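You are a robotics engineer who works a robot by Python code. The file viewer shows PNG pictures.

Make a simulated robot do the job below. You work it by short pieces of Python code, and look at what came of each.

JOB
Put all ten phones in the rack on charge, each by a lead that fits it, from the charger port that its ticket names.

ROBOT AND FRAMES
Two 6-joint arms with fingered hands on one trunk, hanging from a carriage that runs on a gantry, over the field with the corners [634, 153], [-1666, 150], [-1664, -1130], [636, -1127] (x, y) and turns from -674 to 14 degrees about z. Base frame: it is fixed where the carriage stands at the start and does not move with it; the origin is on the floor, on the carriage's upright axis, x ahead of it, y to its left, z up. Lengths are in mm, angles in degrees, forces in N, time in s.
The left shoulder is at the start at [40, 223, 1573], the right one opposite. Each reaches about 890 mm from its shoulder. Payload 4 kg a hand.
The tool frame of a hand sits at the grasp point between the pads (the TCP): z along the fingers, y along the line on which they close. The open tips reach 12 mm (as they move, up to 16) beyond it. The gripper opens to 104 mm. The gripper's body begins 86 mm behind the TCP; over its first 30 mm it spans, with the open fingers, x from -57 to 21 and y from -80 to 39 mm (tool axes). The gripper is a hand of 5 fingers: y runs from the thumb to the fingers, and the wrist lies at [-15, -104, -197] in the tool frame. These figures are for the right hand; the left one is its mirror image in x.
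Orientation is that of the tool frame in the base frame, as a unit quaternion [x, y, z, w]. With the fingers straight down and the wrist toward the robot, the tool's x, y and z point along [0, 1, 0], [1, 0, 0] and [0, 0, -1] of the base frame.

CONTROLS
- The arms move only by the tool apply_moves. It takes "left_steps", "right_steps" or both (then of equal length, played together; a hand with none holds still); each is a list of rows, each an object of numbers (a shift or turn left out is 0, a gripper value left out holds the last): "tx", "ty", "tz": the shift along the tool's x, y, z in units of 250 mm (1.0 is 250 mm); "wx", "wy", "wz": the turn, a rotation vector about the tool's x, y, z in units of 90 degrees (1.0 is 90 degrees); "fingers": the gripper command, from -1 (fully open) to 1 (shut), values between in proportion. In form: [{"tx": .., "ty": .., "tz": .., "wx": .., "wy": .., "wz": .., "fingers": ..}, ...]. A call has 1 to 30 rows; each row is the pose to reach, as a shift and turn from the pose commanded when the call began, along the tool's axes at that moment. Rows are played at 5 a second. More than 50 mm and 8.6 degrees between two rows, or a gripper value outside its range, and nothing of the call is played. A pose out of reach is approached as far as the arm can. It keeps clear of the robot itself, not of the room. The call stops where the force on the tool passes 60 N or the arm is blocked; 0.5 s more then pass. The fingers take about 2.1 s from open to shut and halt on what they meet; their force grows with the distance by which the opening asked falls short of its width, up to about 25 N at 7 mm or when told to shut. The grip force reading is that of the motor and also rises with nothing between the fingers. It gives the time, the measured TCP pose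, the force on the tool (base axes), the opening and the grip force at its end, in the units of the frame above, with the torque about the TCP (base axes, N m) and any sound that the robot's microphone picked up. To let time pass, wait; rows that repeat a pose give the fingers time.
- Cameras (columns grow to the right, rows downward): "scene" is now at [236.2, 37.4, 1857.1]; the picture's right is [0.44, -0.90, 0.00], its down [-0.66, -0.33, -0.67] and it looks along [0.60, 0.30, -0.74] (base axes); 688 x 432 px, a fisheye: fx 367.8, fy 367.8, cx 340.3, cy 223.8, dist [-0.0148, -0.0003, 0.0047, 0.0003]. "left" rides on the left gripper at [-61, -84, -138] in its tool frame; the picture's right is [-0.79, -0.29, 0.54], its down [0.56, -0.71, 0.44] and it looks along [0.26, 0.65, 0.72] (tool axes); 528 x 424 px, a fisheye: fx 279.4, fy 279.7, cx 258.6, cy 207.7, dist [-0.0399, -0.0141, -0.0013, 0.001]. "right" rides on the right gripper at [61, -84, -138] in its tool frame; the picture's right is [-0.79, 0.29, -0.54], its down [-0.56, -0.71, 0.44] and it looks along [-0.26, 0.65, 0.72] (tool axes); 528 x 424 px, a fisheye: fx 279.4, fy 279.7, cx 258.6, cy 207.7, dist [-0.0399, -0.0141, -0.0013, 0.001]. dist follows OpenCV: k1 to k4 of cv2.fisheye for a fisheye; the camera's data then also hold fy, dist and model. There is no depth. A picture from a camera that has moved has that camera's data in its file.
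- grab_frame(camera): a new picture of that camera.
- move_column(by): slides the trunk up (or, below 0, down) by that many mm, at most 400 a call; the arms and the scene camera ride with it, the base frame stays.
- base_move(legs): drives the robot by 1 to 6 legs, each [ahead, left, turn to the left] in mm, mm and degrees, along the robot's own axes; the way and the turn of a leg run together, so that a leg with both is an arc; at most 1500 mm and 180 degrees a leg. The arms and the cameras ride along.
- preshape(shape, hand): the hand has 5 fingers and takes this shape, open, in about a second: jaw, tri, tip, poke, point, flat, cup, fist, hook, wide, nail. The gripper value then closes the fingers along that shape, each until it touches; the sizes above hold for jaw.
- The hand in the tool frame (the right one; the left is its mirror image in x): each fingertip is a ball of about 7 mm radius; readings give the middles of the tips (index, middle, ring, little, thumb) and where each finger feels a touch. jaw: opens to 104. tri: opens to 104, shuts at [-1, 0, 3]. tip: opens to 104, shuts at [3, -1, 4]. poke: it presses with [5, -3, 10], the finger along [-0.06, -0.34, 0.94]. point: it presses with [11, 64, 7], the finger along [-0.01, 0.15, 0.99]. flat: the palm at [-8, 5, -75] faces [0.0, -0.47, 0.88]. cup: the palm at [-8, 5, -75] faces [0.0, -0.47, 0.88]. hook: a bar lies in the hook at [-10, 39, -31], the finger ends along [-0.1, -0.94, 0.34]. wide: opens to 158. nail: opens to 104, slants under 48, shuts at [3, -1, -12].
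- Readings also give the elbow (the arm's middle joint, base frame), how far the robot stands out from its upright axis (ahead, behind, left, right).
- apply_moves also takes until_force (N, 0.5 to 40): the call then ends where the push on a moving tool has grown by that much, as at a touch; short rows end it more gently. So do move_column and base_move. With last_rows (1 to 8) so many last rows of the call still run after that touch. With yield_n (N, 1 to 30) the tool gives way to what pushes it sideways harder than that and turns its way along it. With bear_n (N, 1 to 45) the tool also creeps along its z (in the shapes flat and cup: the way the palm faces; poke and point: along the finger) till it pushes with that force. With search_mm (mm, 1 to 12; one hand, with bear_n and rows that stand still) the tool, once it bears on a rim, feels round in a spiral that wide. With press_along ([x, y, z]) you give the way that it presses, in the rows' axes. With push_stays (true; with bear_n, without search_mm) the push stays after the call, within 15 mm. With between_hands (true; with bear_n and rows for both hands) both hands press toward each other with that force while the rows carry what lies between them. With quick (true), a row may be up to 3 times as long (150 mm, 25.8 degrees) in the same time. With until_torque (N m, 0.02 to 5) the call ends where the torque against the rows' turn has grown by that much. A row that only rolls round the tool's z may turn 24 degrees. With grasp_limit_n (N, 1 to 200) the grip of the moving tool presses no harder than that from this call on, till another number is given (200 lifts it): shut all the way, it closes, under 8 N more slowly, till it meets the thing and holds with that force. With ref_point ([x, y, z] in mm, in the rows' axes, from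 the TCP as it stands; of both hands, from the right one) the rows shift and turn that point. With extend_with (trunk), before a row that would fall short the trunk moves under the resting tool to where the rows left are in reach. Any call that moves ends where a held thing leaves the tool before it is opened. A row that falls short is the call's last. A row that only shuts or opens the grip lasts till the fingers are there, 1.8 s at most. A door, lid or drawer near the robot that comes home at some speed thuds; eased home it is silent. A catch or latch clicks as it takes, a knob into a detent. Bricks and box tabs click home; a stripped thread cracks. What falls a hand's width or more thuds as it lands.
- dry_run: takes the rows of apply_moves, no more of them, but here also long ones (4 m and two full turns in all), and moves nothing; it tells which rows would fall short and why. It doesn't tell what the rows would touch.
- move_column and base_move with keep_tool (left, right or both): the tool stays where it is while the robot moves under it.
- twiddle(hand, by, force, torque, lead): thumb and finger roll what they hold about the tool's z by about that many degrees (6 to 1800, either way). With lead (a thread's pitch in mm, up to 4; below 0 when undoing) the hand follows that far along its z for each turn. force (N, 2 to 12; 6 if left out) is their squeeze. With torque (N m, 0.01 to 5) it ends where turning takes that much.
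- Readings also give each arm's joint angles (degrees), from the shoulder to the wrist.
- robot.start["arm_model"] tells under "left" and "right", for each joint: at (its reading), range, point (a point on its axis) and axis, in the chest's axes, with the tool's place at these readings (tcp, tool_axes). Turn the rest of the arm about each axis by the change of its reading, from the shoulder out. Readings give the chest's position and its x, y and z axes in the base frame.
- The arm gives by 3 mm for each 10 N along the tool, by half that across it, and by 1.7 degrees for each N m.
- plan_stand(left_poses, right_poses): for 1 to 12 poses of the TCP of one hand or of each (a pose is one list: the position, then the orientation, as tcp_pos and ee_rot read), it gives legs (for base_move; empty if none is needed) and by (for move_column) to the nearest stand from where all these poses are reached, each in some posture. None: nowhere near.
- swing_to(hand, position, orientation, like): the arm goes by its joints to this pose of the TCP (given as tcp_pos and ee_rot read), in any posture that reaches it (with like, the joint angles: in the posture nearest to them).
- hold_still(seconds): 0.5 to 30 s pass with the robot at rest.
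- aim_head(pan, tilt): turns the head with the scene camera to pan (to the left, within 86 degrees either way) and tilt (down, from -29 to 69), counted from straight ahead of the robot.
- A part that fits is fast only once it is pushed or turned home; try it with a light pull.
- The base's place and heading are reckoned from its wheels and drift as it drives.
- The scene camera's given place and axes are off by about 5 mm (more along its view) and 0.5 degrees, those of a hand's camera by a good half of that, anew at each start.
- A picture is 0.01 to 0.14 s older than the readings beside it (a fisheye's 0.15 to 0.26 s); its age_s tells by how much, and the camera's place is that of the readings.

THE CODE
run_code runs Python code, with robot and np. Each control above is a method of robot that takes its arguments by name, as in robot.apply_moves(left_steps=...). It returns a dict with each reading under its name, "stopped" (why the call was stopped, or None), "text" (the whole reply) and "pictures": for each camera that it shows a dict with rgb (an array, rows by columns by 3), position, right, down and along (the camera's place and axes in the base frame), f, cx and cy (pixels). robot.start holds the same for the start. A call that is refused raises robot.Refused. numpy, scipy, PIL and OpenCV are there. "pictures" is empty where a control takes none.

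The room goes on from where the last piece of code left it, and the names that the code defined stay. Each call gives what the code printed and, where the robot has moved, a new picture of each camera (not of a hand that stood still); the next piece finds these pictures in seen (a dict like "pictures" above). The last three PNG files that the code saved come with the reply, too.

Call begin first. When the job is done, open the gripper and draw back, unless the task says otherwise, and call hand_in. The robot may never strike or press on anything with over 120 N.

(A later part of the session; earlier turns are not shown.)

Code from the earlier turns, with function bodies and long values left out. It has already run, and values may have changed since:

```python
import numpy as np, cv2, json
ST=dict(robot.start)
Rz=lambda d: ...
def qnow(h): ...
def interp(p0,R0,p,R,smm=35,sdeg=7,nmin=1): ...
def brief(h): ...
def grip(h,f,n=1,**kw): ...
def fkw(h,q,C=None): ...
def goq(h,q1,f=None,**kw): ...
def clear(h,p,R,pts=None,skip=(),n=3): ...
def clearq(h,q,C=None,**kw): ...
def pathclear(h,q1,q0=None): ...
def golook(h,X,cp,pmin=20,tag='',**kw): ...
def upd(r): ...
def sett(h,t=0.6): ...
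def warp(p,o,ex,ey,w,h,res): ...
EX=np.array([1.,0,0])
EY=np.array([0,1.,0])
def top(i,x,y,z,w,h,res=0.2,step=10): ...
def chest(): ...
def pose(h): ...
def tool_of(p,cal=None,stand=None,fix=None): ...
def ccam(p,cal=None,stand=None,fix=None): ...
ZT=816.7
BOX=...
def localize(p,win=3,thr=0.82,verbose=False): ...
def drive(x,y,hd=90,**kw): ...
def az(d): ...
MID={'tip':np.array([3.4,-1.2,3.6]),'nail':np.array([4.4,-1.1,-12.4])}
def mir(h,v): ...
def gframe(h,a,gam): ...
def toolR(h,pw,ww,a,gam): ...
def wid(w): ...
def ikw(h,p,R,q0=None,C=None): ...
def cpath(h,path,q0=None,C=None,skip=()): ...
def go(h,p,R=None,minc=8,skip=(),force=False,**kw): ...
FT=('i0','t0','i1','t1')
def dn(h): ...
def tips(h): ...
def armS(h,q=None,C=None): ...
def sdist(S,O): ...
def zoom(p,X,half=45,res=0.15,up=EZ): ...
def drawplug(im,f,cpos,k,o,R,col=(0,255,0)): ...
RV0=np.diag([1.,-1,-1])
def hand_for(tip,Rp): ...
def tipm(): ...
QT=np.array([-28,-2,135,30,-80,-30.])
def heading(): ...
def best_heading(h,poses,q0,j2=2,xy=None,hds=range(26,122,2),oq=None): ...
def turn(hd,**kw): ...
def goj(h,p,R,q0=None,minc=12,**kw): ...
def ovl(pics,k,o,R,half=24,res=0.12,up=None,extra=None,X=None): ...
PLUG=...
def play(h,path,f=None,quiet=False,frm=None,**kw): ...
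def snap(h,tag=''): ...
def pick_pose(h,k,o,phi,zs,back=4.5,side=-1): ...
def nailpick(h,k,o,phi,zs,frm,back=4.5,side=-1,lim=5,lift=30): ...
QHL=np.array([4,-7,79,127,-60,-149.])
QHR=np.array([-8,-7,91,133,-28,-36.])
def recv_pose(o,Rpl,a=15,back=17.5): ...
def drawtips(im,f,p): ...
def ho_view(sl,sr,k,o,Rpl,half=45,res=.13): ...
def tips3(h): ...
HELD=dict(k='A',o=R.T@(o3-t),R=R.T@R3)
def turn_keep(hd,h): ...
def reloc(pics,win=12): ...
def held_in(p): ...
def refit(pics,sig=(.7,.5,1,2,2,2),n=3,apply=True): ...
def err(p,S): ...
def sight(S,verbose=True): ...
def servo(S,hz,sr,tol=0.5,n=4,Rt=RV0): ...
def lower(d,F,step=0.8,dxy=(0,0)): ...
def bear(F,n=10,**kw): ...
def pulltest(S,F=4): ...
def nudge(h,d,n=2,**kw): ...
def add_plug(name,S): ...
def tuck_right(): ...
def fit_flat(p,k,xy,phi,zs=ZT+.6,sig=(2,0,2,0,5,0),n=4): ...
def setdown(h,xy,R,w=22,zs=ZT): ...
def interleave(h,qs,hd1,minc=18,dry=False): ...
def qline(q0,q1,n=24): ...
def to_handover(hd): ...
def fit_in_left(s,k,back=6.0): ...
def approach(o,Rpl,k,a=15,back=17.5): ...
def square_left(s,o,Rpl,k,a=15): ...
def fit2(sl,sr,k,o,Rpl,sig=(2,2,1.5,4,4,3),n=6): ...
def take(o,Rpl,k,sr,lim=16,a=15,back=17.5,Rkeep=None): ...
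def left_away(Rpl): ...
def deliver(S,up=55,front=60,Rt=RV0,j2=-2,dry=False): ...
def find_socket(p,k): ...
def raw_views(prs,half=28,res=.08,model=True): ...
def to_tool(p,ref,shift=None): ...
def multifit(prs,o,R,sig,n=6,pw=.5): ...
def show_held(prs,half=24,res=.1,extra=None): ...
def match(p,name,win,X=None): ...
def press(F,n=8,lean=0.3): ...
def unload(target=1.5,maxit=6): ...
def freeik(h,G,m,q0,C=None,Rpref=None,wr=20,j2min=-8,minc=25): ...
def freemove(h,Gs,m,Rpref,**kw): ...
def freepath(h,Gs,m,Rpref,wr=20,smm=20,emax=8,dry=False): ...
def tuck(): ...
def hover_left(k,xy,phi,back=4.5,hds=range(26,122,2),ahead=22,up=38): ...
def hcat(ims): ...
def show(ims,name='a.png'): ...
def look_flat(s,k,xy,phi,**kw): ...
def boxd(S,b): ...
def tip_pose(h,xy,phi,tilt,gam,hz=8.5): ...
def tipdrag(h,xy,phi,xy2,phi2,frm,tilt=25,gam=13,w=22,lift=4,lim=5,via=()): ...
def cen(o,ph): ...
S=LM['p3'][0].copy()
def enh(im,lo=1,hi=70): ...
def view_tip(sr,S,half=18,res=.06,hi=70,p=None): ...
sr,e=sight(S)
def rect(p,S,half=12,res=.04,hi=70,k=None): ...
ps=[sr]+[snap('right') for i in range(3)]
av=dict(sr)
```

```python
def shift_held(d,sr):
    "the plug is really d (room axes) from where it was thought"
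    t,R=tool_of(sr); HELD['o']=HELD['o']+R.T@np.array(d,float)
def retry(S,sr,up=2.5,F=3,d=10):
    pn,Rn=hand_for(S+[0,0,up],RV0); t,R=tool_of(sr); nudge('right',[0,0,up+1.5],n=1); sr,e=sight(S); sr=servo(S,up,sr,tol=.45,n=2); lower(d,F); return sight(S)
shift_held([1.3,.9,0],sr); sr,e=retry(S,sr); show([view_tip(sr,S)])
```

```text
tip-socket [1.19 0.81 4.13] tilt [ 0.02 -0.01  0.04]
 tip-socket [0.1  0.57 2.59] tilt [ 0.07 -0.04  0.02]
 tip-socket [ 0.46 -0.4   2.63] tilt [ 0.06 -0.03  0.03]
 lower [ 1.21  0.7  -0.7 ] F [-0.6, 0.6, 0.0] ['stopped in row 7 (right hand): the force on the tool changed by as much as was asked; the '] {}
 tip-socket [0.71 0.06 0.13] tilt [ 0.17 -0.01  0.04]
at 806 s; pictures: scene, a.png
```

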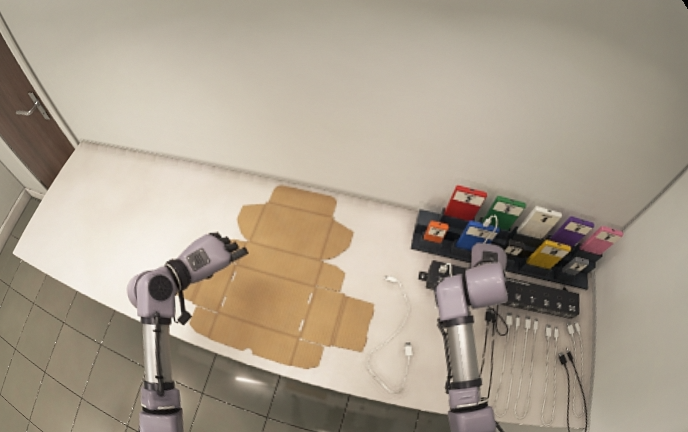

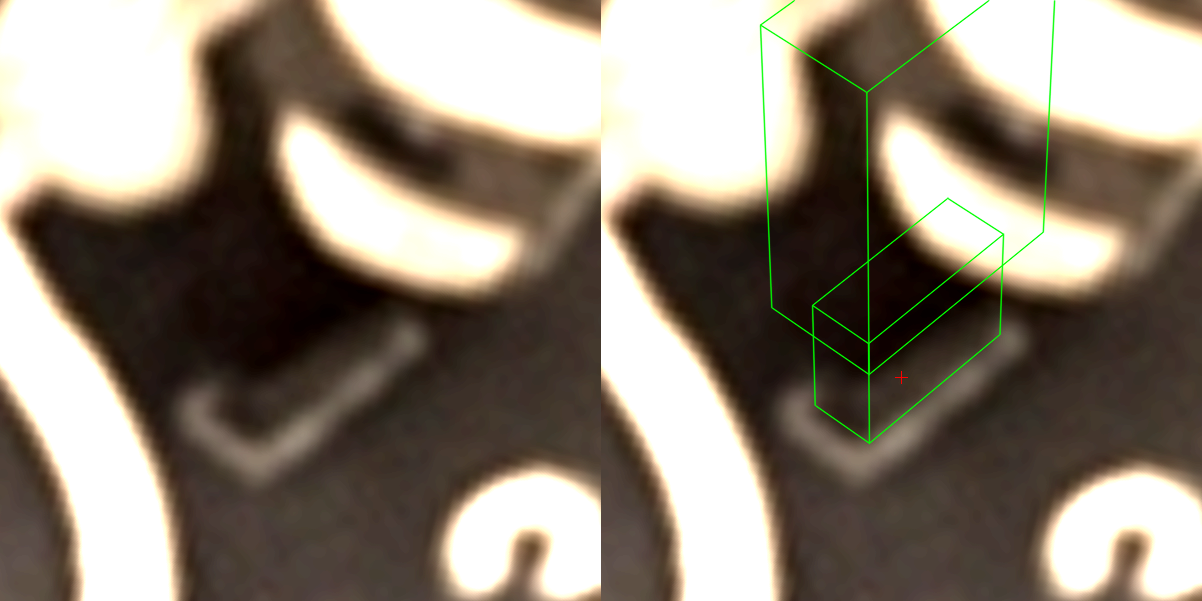

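```python
nudge('right',[-.9,-.1,0],n=1); sr,e=sight(S); print(ST['right_contact_force'])
r=press(18); sr,e=sight(S); print(tips3('right'),ST['right_contact_force']); show([view_tip(sr,S)])
```

```text
tip-socket [-0.96  0.07 -0.04] tilt [ 0.13 -0.1   0.04]
[1.8, 2.4, 1.6]
 press 18 [ 0.02 -1.65 -9.89] F [-0.2, 3.0, 16.8] ['heard: snap']
 tip-socket [-0.21  0.15 -8.58] tilt [ 0.74 -0.13  0.14]
([[5.9, 6.4, 3.8], [-9.6, 5.8, 4.0], [-1.9, -10.8, 2.5]], [[5.9, 1.9, 4.6], [-10.5, 2.0, 4.3], [-2.4, -6.0, 3.3]]) [0.8, 3.2, 14.7]
at 812 s; pictures: scene, right, a.png
```

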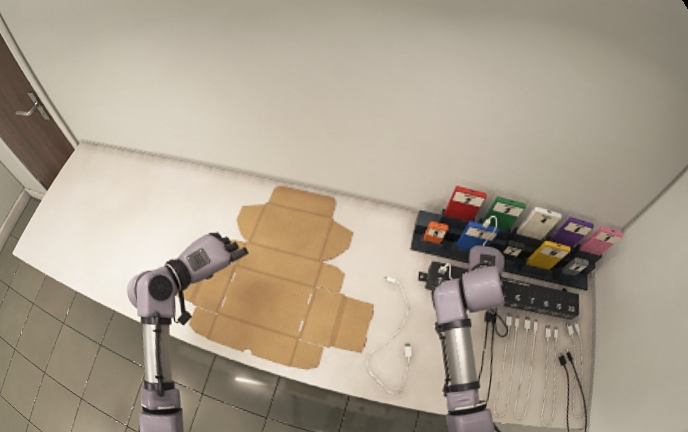

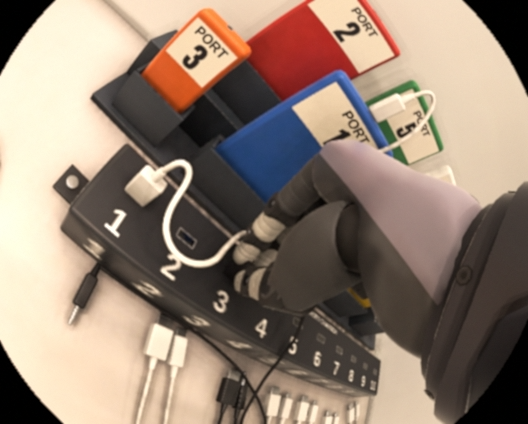

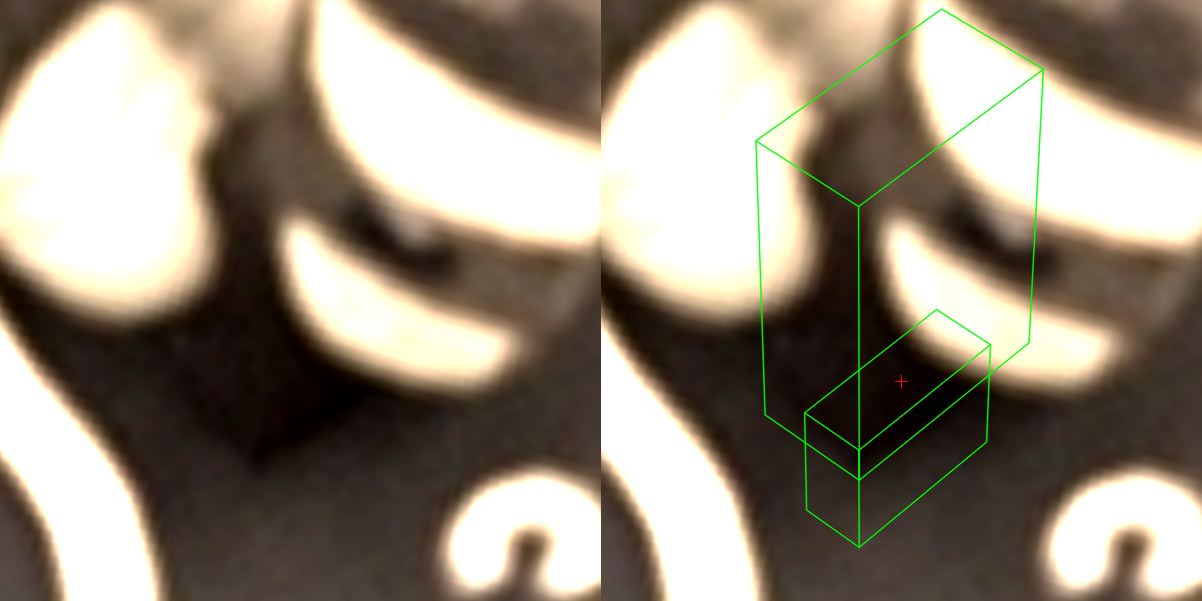

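```python
def release(name,S,up=55,tall=34,back=(-.15,-.25)):
    F=np.array(sett('right',.5)['right_contact_force']); fw=chest()[1][:,0]; dz=max(0,(F[2]-2)*.45)
    nudge('right',np.array([0,0,dz])+fw*dz*.25,n=2); F=np.array(sett('right',.5)['right_contact_force']); print(' unloaded',F)
    grip('right',wid(20),3); sett('right',.5); p,R=pose('right')
    play('right',[(p+[back[0]*max(0,d-25),back[1]*max(0,d-25),d],R) for d in(6,15,28,42,up)],until_force=5); sett('right',.5)
    BOX[name]=[[S[0]-8,S[1]-4,S[2]],[S[0]+8,S[1]+4,S[2]+tall]]; s=snap('right'); localize(s,3); print(brief('right'),ST['right_touch']); return s
s=release('A3',S); 
s1=golook('right',[540,320,825],[540,255,1130],pix=(170,270)); localize(s1,4)
show([zoom(s,S+[0,0,15],45,.13)[0],top(s1,560,320,ZT+4,260,200,.3,20)])
```

```text
unloaded [-0.8  3.6  5. ]
right: p=[595.3  362.99 933.49] F=[-0.5, -0.5, 0.6] w=19.3 gf=0.1 q=[  5.6   0.2 100.5 -25.4 -72.4  16.4] stop=None None
look right q [  2.  13. 118.   8. -91.  28.] tcp [584. 316. 975.] cam [ 540.  255. 1130.] pix [169. 270.] [(71, 'C1', 'i2')]
  id 198 (28, 'ph1', 'i2')
at 821 s; pictures: scene, right, a.png
```

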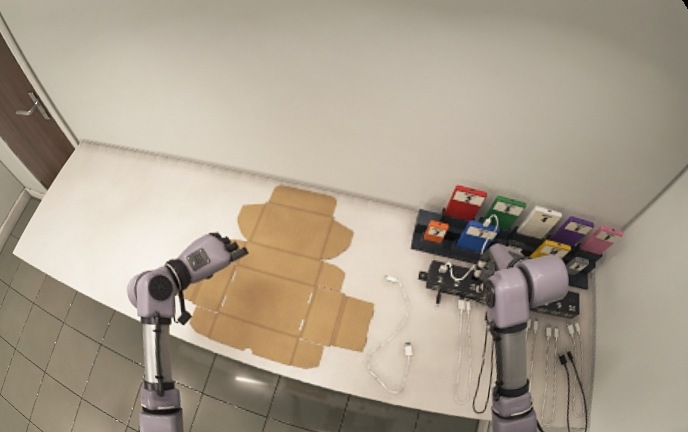

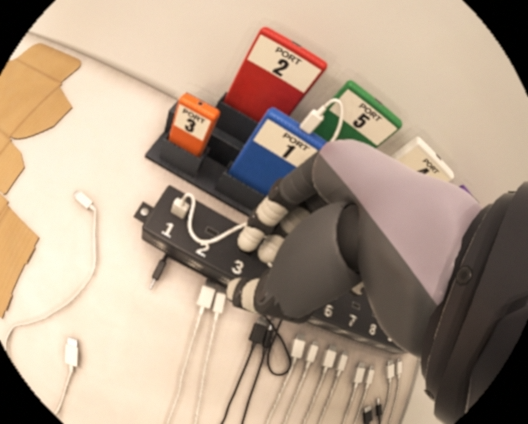

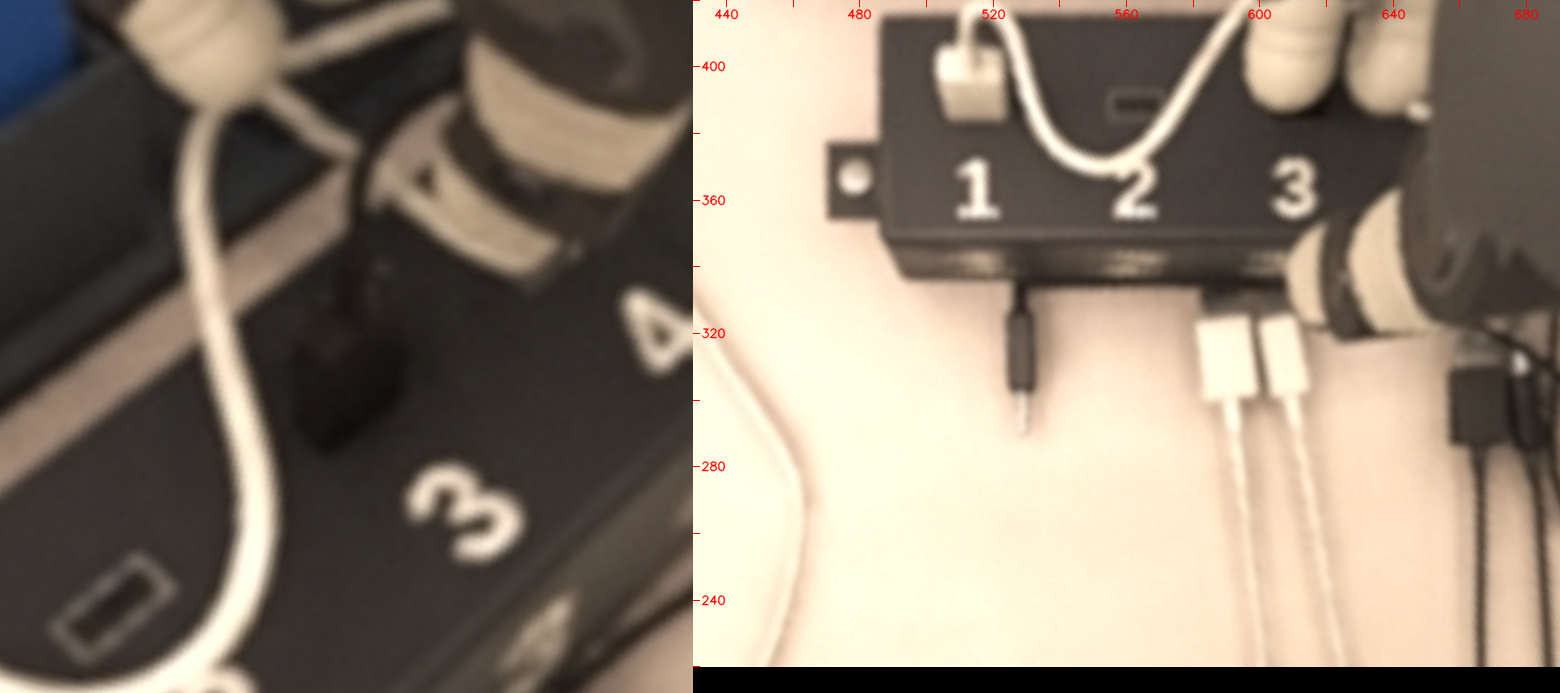

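```python
o,ph,R2=fit_flat(s1,'B',(528,314),272); Pp,Rp=pick_pose('left','B',o,ph,ZT,4.5); print(clear('left',Pp,Rp,skip=FT))
for hd in(48,54,60,66):
    C=(chest()[0],Rz(hd))
    for q0 in([10,0,80,0,-60,140],[10,0,80,0,-60,-150]):
        q,e=ikw('left',Pp,Rp,q0,C); print(hd,np.round(q),round(e,1))
show([ovl([s1],'B',o,R2,30,.1)])
```

```text
flat B [528.59 302.24 821.2 ] 269.9 [ 0.59  0.54 -2.15] [49.3 49.3 49.3 49.3]
[(5, 'chg', 't2'), (18, 'table', 'm'), (33, 'A3', 't3')]
48 [  30.   -7.   45.  -24. -107.  152.] 0.0
48 [  28.   -8.   48.  -24. -109. -172.] 130.2
54 [  36.  -12.   32.  -27. -102.  153.] 0.1
54 [  34.  -12.   36.  -28. -104. -172.] 127.1
60 [ 49. -16.   5. -28. -90. 159.] 1.4
60 [  45.  -17.   14.  -29.  -95. -172.] 110.3
66 [ 51. -20.   2. -30. -90. 160.] 29.0
66 [  54.  -20.    2.  -26.  -88. -172.] 186.5
at 821 s; pictures: a.png
```

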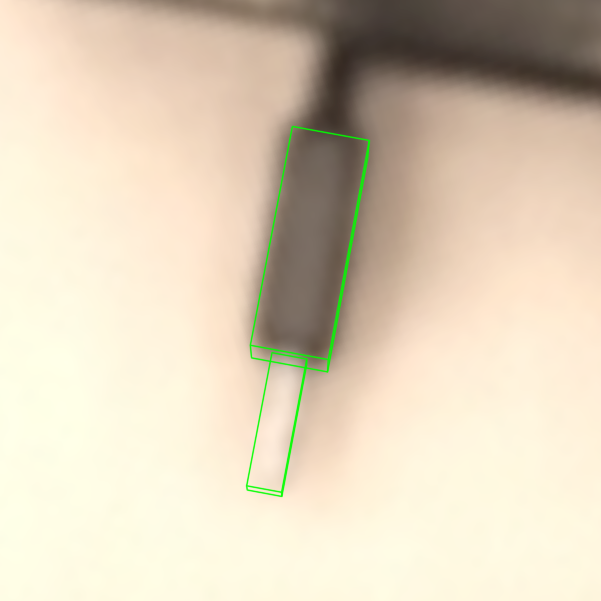

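```python
k='B'; tuck()
Pp,Rp=pick_pose('left',k,o,266,ZT,4.5); C=(chest()[0],Rz(48)); Ph=Pp+[0,-22,34]
qh,e=ikw('left',Ph,Rp,[30,-7,45,-24,-107,152],C); q2=qh.copy(); q2[0]+=3; q2[2]+=14; q2[4]+=0; print(np.round(qh),e,fkw('left',q2,C)[0],clearq('left',qh,C),clearq('left',q2,C))
qm=np.array([8,2,100,0,-90,40.]); qs=qline(qnow('left'),qm,12)+qline(qm,q2,12)[1:]
interleave('left',qs,48,dry=True)
```

```text
[  23.  -10.   60.  -30. -115.  145.] 0.19767371229745007 [571.02 337.26 930.02] [(16, 'table', 'i0'), (39, 'chg', 't1'), (64, 'A3', 't2')] [(39, 'A3', 't0'), (43, 'A1', 'i0'), (57, 'chg', 'i0')]
 plan [[181, 339, 937], [125, 229, 900], [400, 322, 900], [417, 354, 930], [571, 337, 930]] (27, 'A1', 'i0') 260
at 824 s; pictures: scene, right
```

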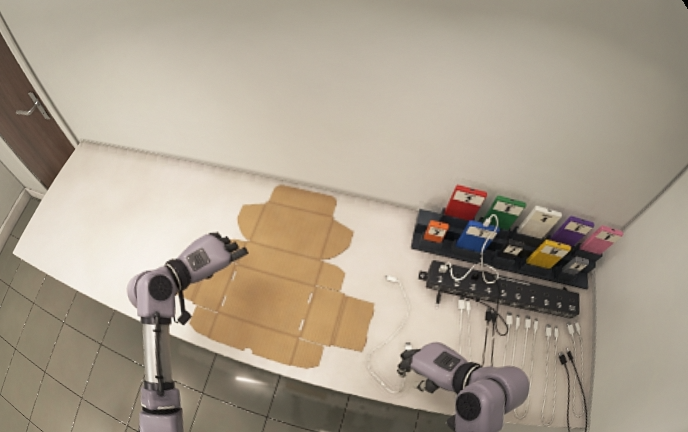

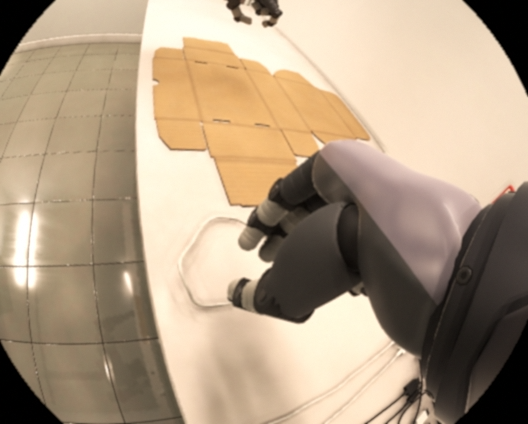

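```python
def tip_pose(h,xy,phi,tilt,gam,side=-1,hz=9.5):
    s_=side*(1 if h=='right' else -1); R=toolR(h,az(phi),az(phi-90*s_),side*90+tilt,gam); return np.r_[xy[:2],ZT+hz]-R@mir(h,MID['tip']),R
def drag_path(h,g,R_,xy2,phi,phi2,via=()):
    mm=mir(h,MID['tip']); pts=[np.r_[v[:2],g[2]+(v[2] if len(v)>2 else 0)] for v in via]+[np.r_[xy2,g[2]]]; L=np.cumsum([np.linalg.norm(b-a) for a,b in zip([g]+pts,pts)]); path=[(g-R_@mm,R_)]; Ra=R_
    for g2,l in zip(pts,L):
        Rb=Rz((phi2-phi)*l/L[-1])@R_; path+=[(gg-RR@mm,RR) for gg,RR in interp(g,Ra,g2,Rb,12,5)]; g,Ra=g2,Rb
    return path
def plan_drag(h,xy,phi,xy2,phi2,tilt,gam,side,via=(),hds=range(48,140,2),q0s=([0,0,100,0,-60,-60],[0,0,100,0,-60,60])):
    P,R=tip_pose(h,xy,phi,tilt,gam,side); path=drag_path(h,P+R@mir(h,MID['tip'])+[0,0,5],R,xy2,phi,phi2,via); ps=[(P+[0,0,45],R)]+path[::4]+[path[-1],(path[-1][0]+[0,0,45],path[-1][1])]; bb=None
    for q0 in q0s:
        b=best_heading(h,ps,q0,j2=4,hds=hds)
        if b and (bb is None or b[0]<bb[0][0]): bb=(b,q0)
    if bb is None: print(' no heading'); return None
    C=(chest()[0],Rz(bb[0][1])); q,e=ikw(h,P+[0,0,45],R,bb[1],C); print(' drag plan',bb[0],np.round(q),cpath(h,path,q,C,skip=FT)); return bb[0][1],q,P,R
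def tipdrag(h,xy,phi,xy2,phi2,frm,tilt=15,gam=13,side=-1,w=22,lift=4,lim=5,via=()):
    P,R=tip_pose(h,xy,phi,tilt,gam,side); mm=mir(h,MID['tip'])
    play(h,interp(*frm,P+[0,0,18],R,smm=12)+[(P+[0,0,7],R)]*2,frm=frm)
    p,R_=pose(h); play(h,interp(p,R_,p+[0,0,-12],R_,smm=1.5),until_force=1.8,quiet=True); dz=pose(h)[0]-P; print(' down',dz,ST['stopped'] is not None,ST[h+'_touch'])
    if dz[2]>4.5: raise Exception('stopped high')
    r=upd(robot.apply_moves(**{h+'_steps':[dict(fingers=1.0)]*6},grasp_limit_n=lim,bear_n=1.5,press_along=dn(h))); print(' shut',ST[h+'_grip_width'],ST[h+'_grip_force'],tips(h))
    s1=snap(h); p,R_=pose(h); path=drag_path(h,p+R_@mm+[0,0,lift+1],R_,xy2,phi,phi2,via)
    ck=cpath(h,path,skip=FT)
    if ck['E']>2 or ck['j2']<-11: raise Exception(f'drag refused {ck}')
    play(h,path+[(path[-1][0]-[0,0,lift-1],path[-1][1])]*2); print(' at',ST[h+'_grip_width'],ST[h+'_contact_force'],tips(h)[1]); grip(h,wid(w),3)
    p,R_=pose(h); play(h,[(p+[0,0,z],R_) for z in(6,16,32,45)]); return s1
xy=(o-az(ph)*10)[:2]; print(xy)
pl=plan_drag('right',xy,270,(525,250),125,25,15,1,via=[(528,285)])
```

```text
[528.61 312.24]
 no heading
at 824 s; pictures: none, as the robot has not moved
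```

```python
for tl in(20,):
  P,R=tip_pose('right',xy,270,tl,15,1); print(clear('right',P,R,skip=FT))
  for hd in(90,100,110,120,130):
    C=(chest()[0],Rz(hd)); q,e=ikw('right',P,R,[0,0,100,0,-60,-60],C); out=[np.round(q),round(e)]
    for xy2,p2 in[((510,255),140),((470,255),160)]:
        path=drag_path('right',P+R@MID['tip']+[0,0,5],R,xy2,270,p2,[(528,285)]); ck=cpath('right',path,q,C,skip=FT); out+=[ck['q'],ck['j2'],ck['mg']]
    print(hd,out)
```

```text
[(5, 'A1', 'l'), (7, 'chg', 'r'), (40, 'table', 't2')]
90 [array([ 12., -10.,  82.,  29., -67., -87.]), 0, array([ 18., -23.,  45., -78., -82.,  83.]), -23, 0, array([  9., -23.,  54., -87., -67.,  68.]), -23, 0]
100 [array([  5.,   1.,  91.,  34., -64., -78.]), 0, array([ 15., -23.,  55., -70., -86.,  82.]), -23, 0, array([  8., -23.,  61., -79., -71.,  68.]), -23, 0]
110 [array([ -4.,  12.,  99.,  39., -57., -67.]), 0, array([ 10., -19.,  66., -63., -91.,  81.]), -19, 4, array([  5., -23.,  70., -71., -76.,  68.]), -23, 0]
120 [array([-16.,  24., 105.,  42., -45., -54.]), 0, array([  5., -11.,  76., -54., -97.,  82.]), -11, 12, array([  1., -16.,  79., -63., -82.,  69.]), -16, 7]
130 [array([-31.,  36., 108.,  37., -28., -35.]), 0, array([  -1.,   -3.,   85.,  -44., -104.,   86.]), -3, 11, array([ -4.,  -9.,  87., -54., -89.,  72.]), -9, 14]
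at 824 s; pictures: none, as the robot has not moved
```

```python
upd(robot.preshape(shape='tip',hand='right')); grip('right',wid(16),2,grasp_limit_n=5); turn(125)
P,R=tip_pose('right',xy,270,22,15,1); goj('right',P+[0,-25,60],R,[-20,28,105,40,-40,-45]); sett('right',.5); s=snap('right'); reloc([s]); print(brief('right'))
o,ph,R2=look_flat(s,'B',(528.6,313.5),270)
```

```text
drive None [ 430.63 -221.11 1383.7 ] 124.8
RELOC FAILED
right: p=[529.65 288.29 889.98] F=[0.5, 0.6, 0.0] w=15.1 gf=0.1 q=[-31.4  36.1 120.   31.8 -36.5 -31.3] stop=None
 flat B [532.48 301.08 821.2 ] 274.6 [3.   1.21 4.63] [53.1 53.1 53.1 47.3]
at 832 s; pictures: scene, right, left, a.png
```

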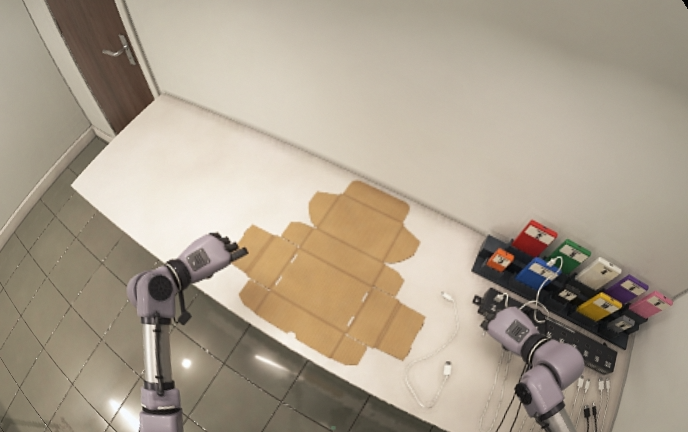

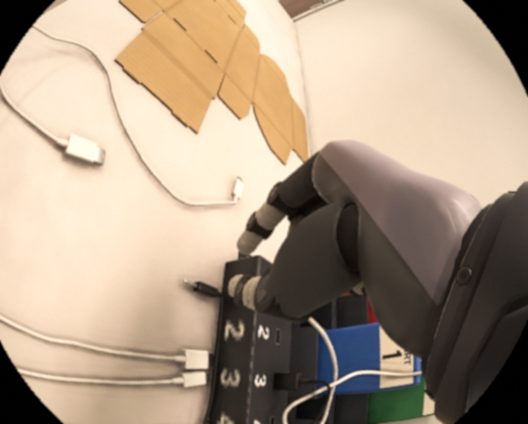

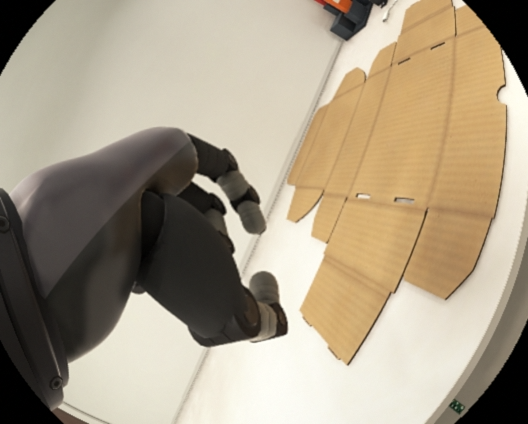

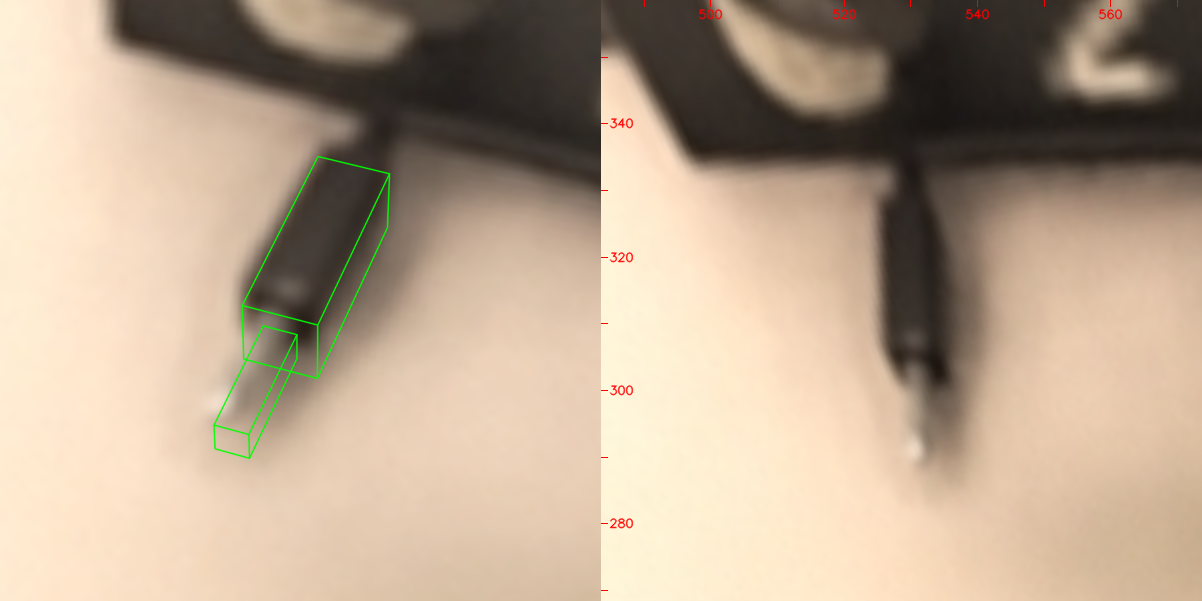

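```python
s1=tipdrag('right',np.array([531.,311.]),271,(522,255),135,tool_of(s),tilt=22,gam=15,side=1,w=18,via=[(530,285)])
sett('right',.5); s=snap('right'); reloc([s]); print(brief('right'))
show([zoom(s1,[531,312,821],40,.15)[0],top(s,540,280,ZT+4,160,140,.25,10)])
```

```text
down [0.73 2.04 0.32] True [None, None, None, None, [3.5, -19.8, 12.7]]
 shut 5.6 5.3 ([[5.7, 8.2, 4.5], [-1.0, -11.1, 2.8]], [[5.6, 4.9, 7.2], [1.9, -4.9, 3.3]])
 at 4.8 [0.0, 0.3, -0.5] [[5.0, 3.2, 4.4], [2.7, -5.6, 2.6]]
stand [-1.36 -0.64 -0.04] n [8] rms 0.26
right: p=[525.86 253.04 881.1 ] F=[0.0, -0.4, -0.4] w=15.9 gf=0.1 q=[   3.9   -5.6   86.9  -49.4 -109.8   79.5] stop=None
at 849 s; pictures: scene, right, a.png
```

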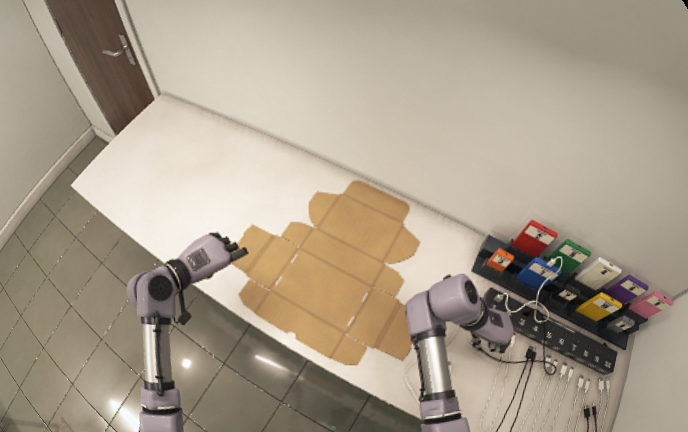

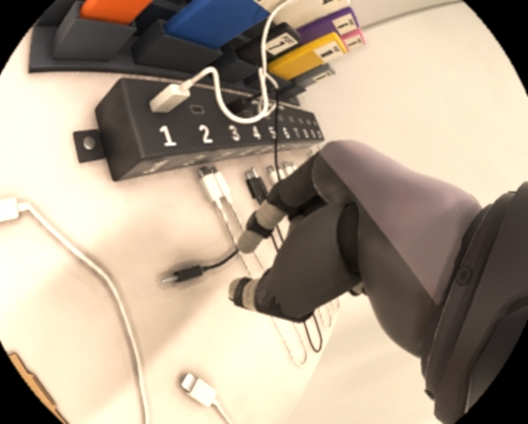

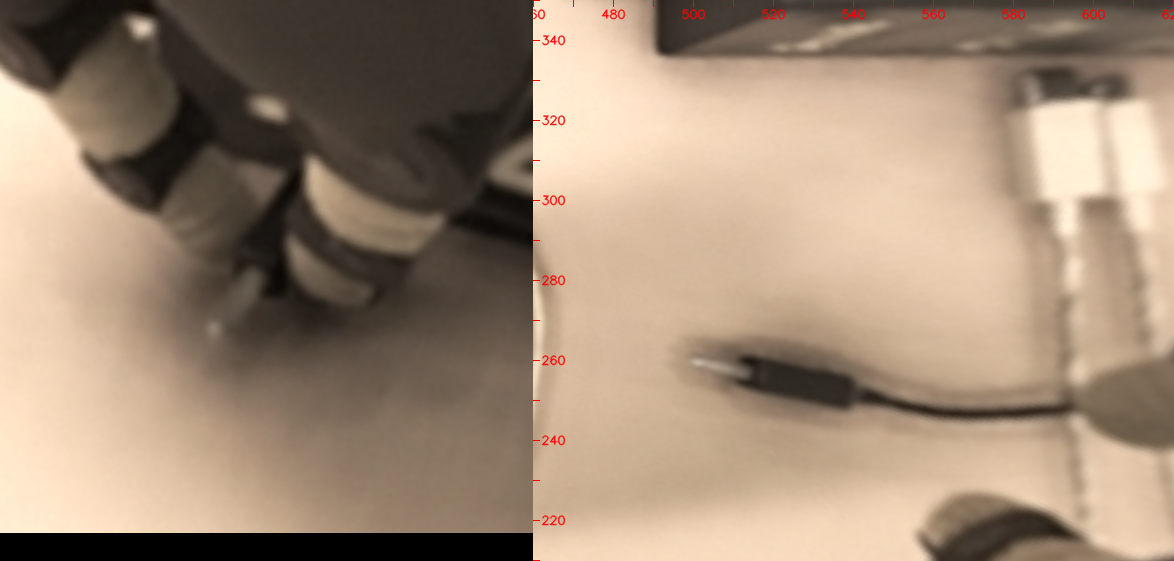

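```python
p,R=pose('right'); q=qnow('right'); q2=q.copy(); q2[1]+=6; q2[2]+=10; q2[4]+=15; print(fkw('right',q2)[0],pathclear('right',q2)); goq('right',q2); tuck()
xy=(525.5,254.5); 
Pp,Rp=pick_pose('left','B',np.r_[np.array(xy)+az(169)[:2]*11.25,0],169,ZT)
for bx in(432,470,500): print(bx,best_heading('left',[(Pp,Rp)],[10,0,80,0,-60,40],j2=0,oq=QT,hds=range(48,90,2),xy=(bx,-221)))
```

```text
[529.95 354.06 947.95] (33, 'A1', 'i0')
432 None
470 None
500 (np.float64(13.614704156905349), 48, array([-16.,  -6.,  99., -36., -59.,  55.]))
at 855 s; pictures: scene, right
```

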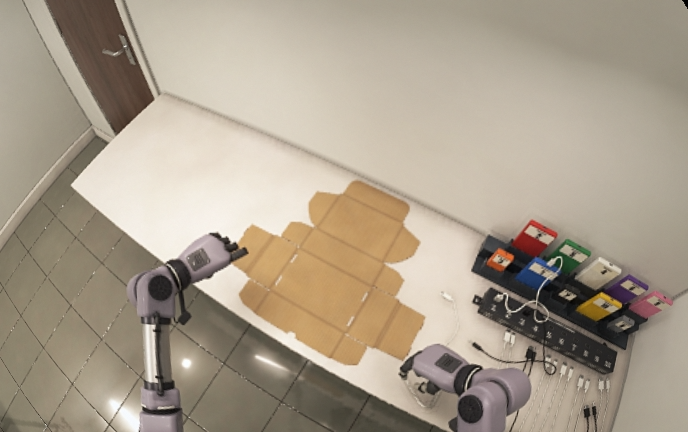

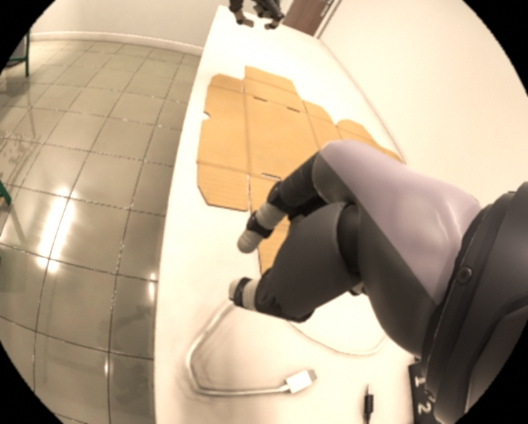

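```python
drive(520,-270,heading()); print(best_heading('left',[(Pp,Rp)],[10,0,80,0,-60,40],j2=0,oq=QT,hds=range(48,90,2)))
s=hover_left('B',xy,169); o,ph,R2=look_flat(s,'B',xy,169,sig=(3,0,3,0,6,0))
```

```text
drive None [ 521.88 -270.72 1383.8 ] 124.6
(np.float64(2.000000000000001), 50, array([-11.,   1.,  95., -28., -59.,  54.]))
 heading (np.float64(6.392149165064675), 52, array([-11.,   2., 103., -24., -65.,  48.])) [(18, 'table', 'm'), (25, 'chg', 'i2'), (57, 'A1', 'i2')] [(20, 'table', 'i0'), (37, 'chg', 'i2'), (54, 'A1', 'i2')]
 plan [[161, 224, 937], [122, 108, 881], [424, 271, 881], [329, 225, 909], [493, 261, 909]] (52, 'table', 'i0') 335
drive None [ 521.88 -270.62 1383.8 ] 106.2
drive None [ 521.88 -270.62 1383.8 ] 70.6
drive None [ 521.88 -270.62 1383.8 ] 52.1
stand [ 1.44 -1.3   0.08] n [9] rms 0.39
 flat B [513.49 257.03 821.2 ] 170.5 [-0.47  1.02  1.47] [86.  86.  85.8 81.9]
at 873 s; pictures: scene, right, left, a.png
```

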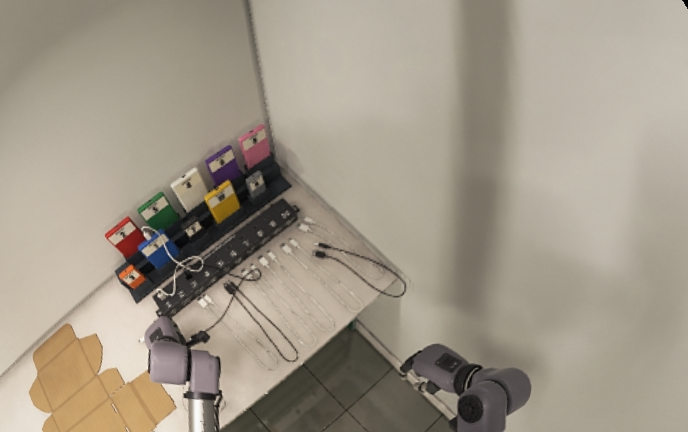

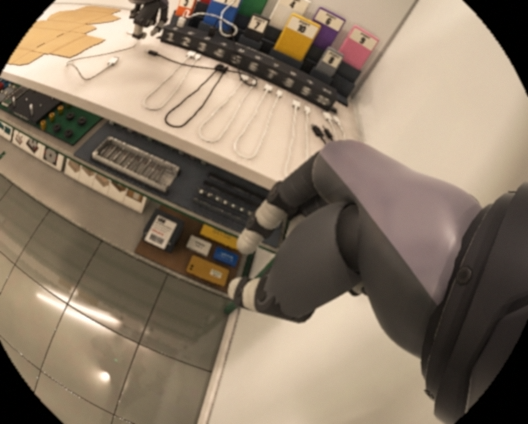

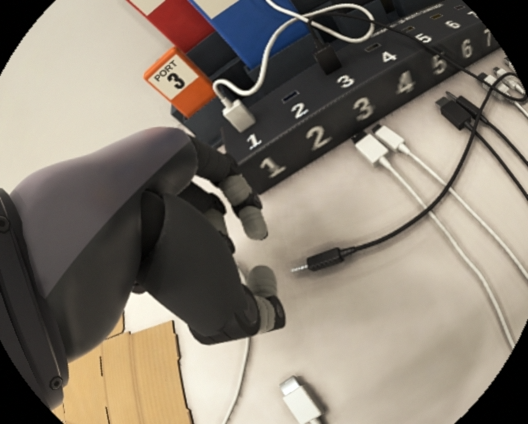

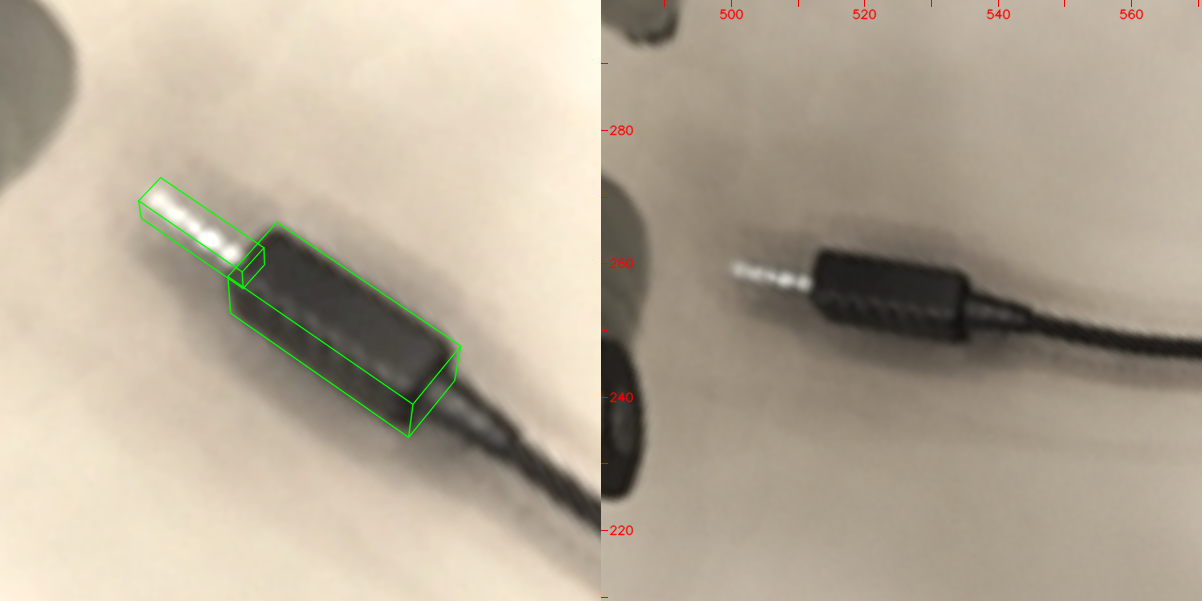

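```python
GR={'A':dict(shape='tri',gam=0,mid=MID['tri'].copy(),a=15,w=23),'B':dict(shape='tip',gam=19,mid=np.array([2.6,-1.3,3.8]),a=15,w=21),'C':dict(shape='tip',gam=20,mid=np.array([2.6,-1.2,3.8]),a=15,w=21)}
CUR={'k':'B'}
def recv_pose(o,Rpl,a=None,back=17.5):
    g=GR[CUR['k']]; RI=toolR('right',Rpl[:,2],-Rpl[:,1],g['a'],g['gam']); return o-Rpl[:,2]*back-RI@g['mid'],RI
def approach(o,Rpl,k,a=15,back=17.5):
    g=GR[k]
    if ST['right_shape']!=g['shape']: upd(robot.preshape(shape=g['shape'],hand='right'))
    grip('right',wid(g['w']),2,grasp_limit_n=8)
    pI,RI=recv_pose(o,Rpl,a,back); e_=np.cross(-Rpl[:,1],Rpl[:,2]); e_*=np.sign(e_@RI[:,0]); apr=-Rpl[:,2]*np.cos(.5)+(RI[:,0] if k=='A' else e_*.97+Rpl[:,2]*.26)*np.sin(.5); apr/=np.linalg.norm(apr)
    q,e=ikw('right',pI+apr*80,RI,QHR); q2,e2=ikw('right',pI,RI,QHR); q1=qnow('right')
    dd=min(sdist(armS('right',q1+(q-q1)*t),armS('left')).min() for t in np.linspace(0,1,15)); pc=pathclear('right',q); print(' approach',np.round(q2),e2.round(1),pc,int(dd),int(sdist(armS('right',q2),armS('left')).min()))
    if e>1 or e2>1 or dd<20 or pc[0]<20 or q2[1]<-11: raise Exception('approach refused')
    goq('right',q); play('right',interp(*pose('right'),pI+apr*30,RI,smm=15)); sett('right',.5)
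    sl=snap('left'); sr=snap('right'); localize(sl,4); localize(sr,4); print(' fix',sl['fix'],sr['fix'])
    t,R=tool_of(sl); o,Rpl=t+R@INL['o'],R@INL['R']; pI,RI=recv_pose(o,Rpl,a,back)
    play('right',[(pI+apr*d,RI) for d in(22,15,9,4,0,0)],frm=tool_of(sr)); sett('right',.5)
    sl=snap('left'); sr=snap('right'); localize(sl,4); localize(sr,4); print(' off',Rpl.T@(tool_of(sr)[0]-pI),ST['right_touch'],tips('left'))
    return sl,sr
INL={}
def set_inl(s,o,Rpl): t,R=tool_of(s); INL.update(o=R.T@(o-t),R=R.T@Rpl)
def inl(s): t,R=tool_of(s); return t+R@INL['o'],R@INL['R']
def take(o,Rpl,k,sr,lim=16,back=17.5,Rkeep=None,wait=.5):
    g=GR[k]; pI,RI=recv_pose(o,Rpl,None,back); t,R=tool_of(sr)
    if Rkeep is not None: RI=Rkeep; pI=o-Rpl[:,2]*back-RI@g['mid']
    if np.linalg.norm(pI-t)>0.9: play('right',[(pI,RI)]*2,frm=(t,R))
    grip('right',1,5,grasp_limit_n=8); print(' closed',ST['right_grip_width'],ST['right_grip_force'],tips3('right'))
    if ST['right_grip_force']<5 or not ST['right_touch']: raise Exception('no grip')
    grip('left',wid(26),2); p,R=pose('left'); play('left',[(p+Rpl[:,2]*d+Rpl[:,1]*d*.5,R) for d in(8,20,35)])
    grip('right',1,4,grasp_limit_n=lim); sett('right',wait); print(' held',ST['right_grip_width'],ST['right_grip_force'],tips3('right'))
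    u,pt=gframe('right',g['a'],g['gam']); y=-u; HELD.update(k=k,R=np.array([np.cross(y,pt),y,pt]).T,o=g['mid']+pt*back)
    return measure((1.2,1.2,2,3,4,3))
def measure(sig=(.7,.7,.7,2,2,2),n=5,name='a.png'):
    sl=snap('left'); sr=snap('right'); localize(sl,4); localize(sr,4); t,R=tool_of(sr); k=HELD['k']
    o3,R3=fit2(sl,sr,k,*held_in(sr),sig,n=n); HELD.update(o=R.T@(o3-t),R=R.T@R3); print(' HELD',HELD['o'],HELD['R'][:,2],HELD['R'][:,0],'tip',tipm())
    show([ovl([p],k,o3,R3,24,.08,X=o3-R3[:,2]*4) for p in(sl,sr)],name); return sl,sr
def to_handover(hd):
    p,R=pose('left'); go('left',np.r_[p[0]-10,min(p[1],290),ZT+95],R,smm=20)
    interleave('left',qline(qnow('left'),QHL),hd); sett('left',.5); print(brief('left'),tips('left'))
    s=snap('left'); reloc([s,snap('right')]); return s
k='B'; CUR['k']=k
s1,s2,s3=nailpick('left',k,o,ph,ZT,tool_of(s),back=4.5); show([zoom(x,tool_of(x)[0],35,.15)[0] for x in(s1,s2,s3)])
```

```text
down [-0.03  0.17  0.42] True [[-7.4, 13.5, -5.1], None]
 shut 0.0 5.6 ([[-6.7, 1.8, -13.5], [-1.7, -7.7, -14.4]], None) []
 lift 0.0 5.3 ([[-6.1, 0.9, -13.1], [-1.1, -7.6, -13.9]], None)
at 880 s; pictures: scene, left, a.png
```

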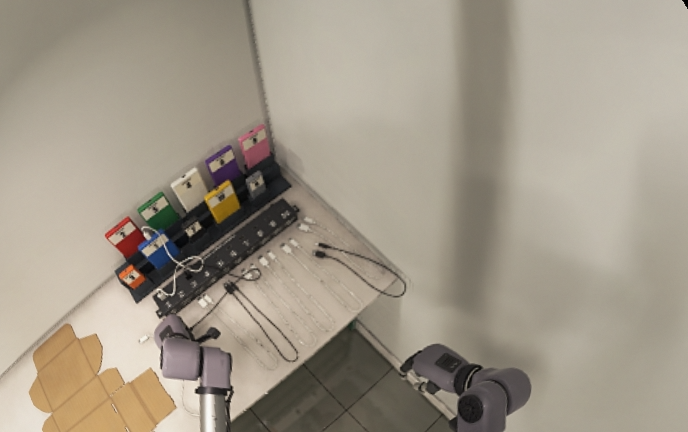

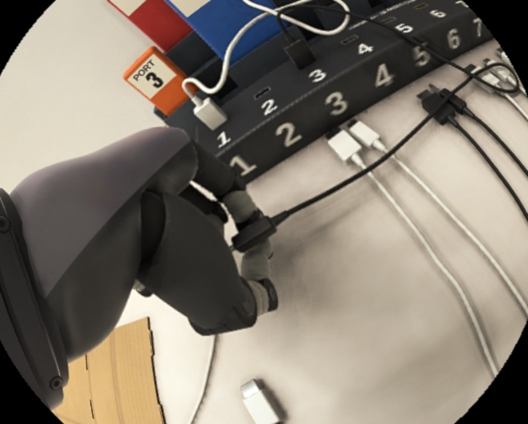

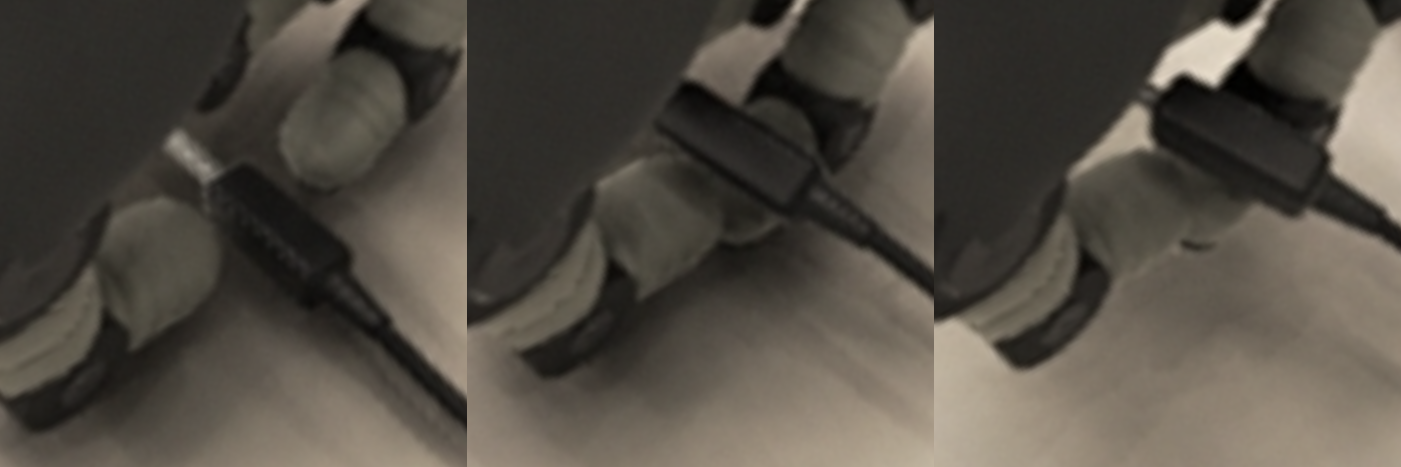

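```python
p,R=pose('left'); play('left',interp(p,R,p+[0,0,-16],R,smm=6)); p,R=pose('left'); play('left',interp(p,R,p+[0,0,-14],R,smm=1.5),until_force=1.5,quiet=True)
for w in(4,8,13,20,26): grip('left',wid(w),1)
sett('left',.5); s0=snap('left'); p,R=pose('left'); play('left',[(p+[0,0,z],R) for z in(6,16,30)]+[(p+az(170)*20+[0,0,45],R)]); upd(robot.preshape(shape='tip',hand='left')); grip('left',wid(17),2,grasp_limit_n=5)
sett('left',.5); s=snap('left'); localize(s,4); show([zoom(s0,tool_of(s0)[0],35,.15)[0],top(s,525,255,ZT+4,90,90,.2,10)])
```

```text
at 893 s; pictures: scene, left, a.png
```

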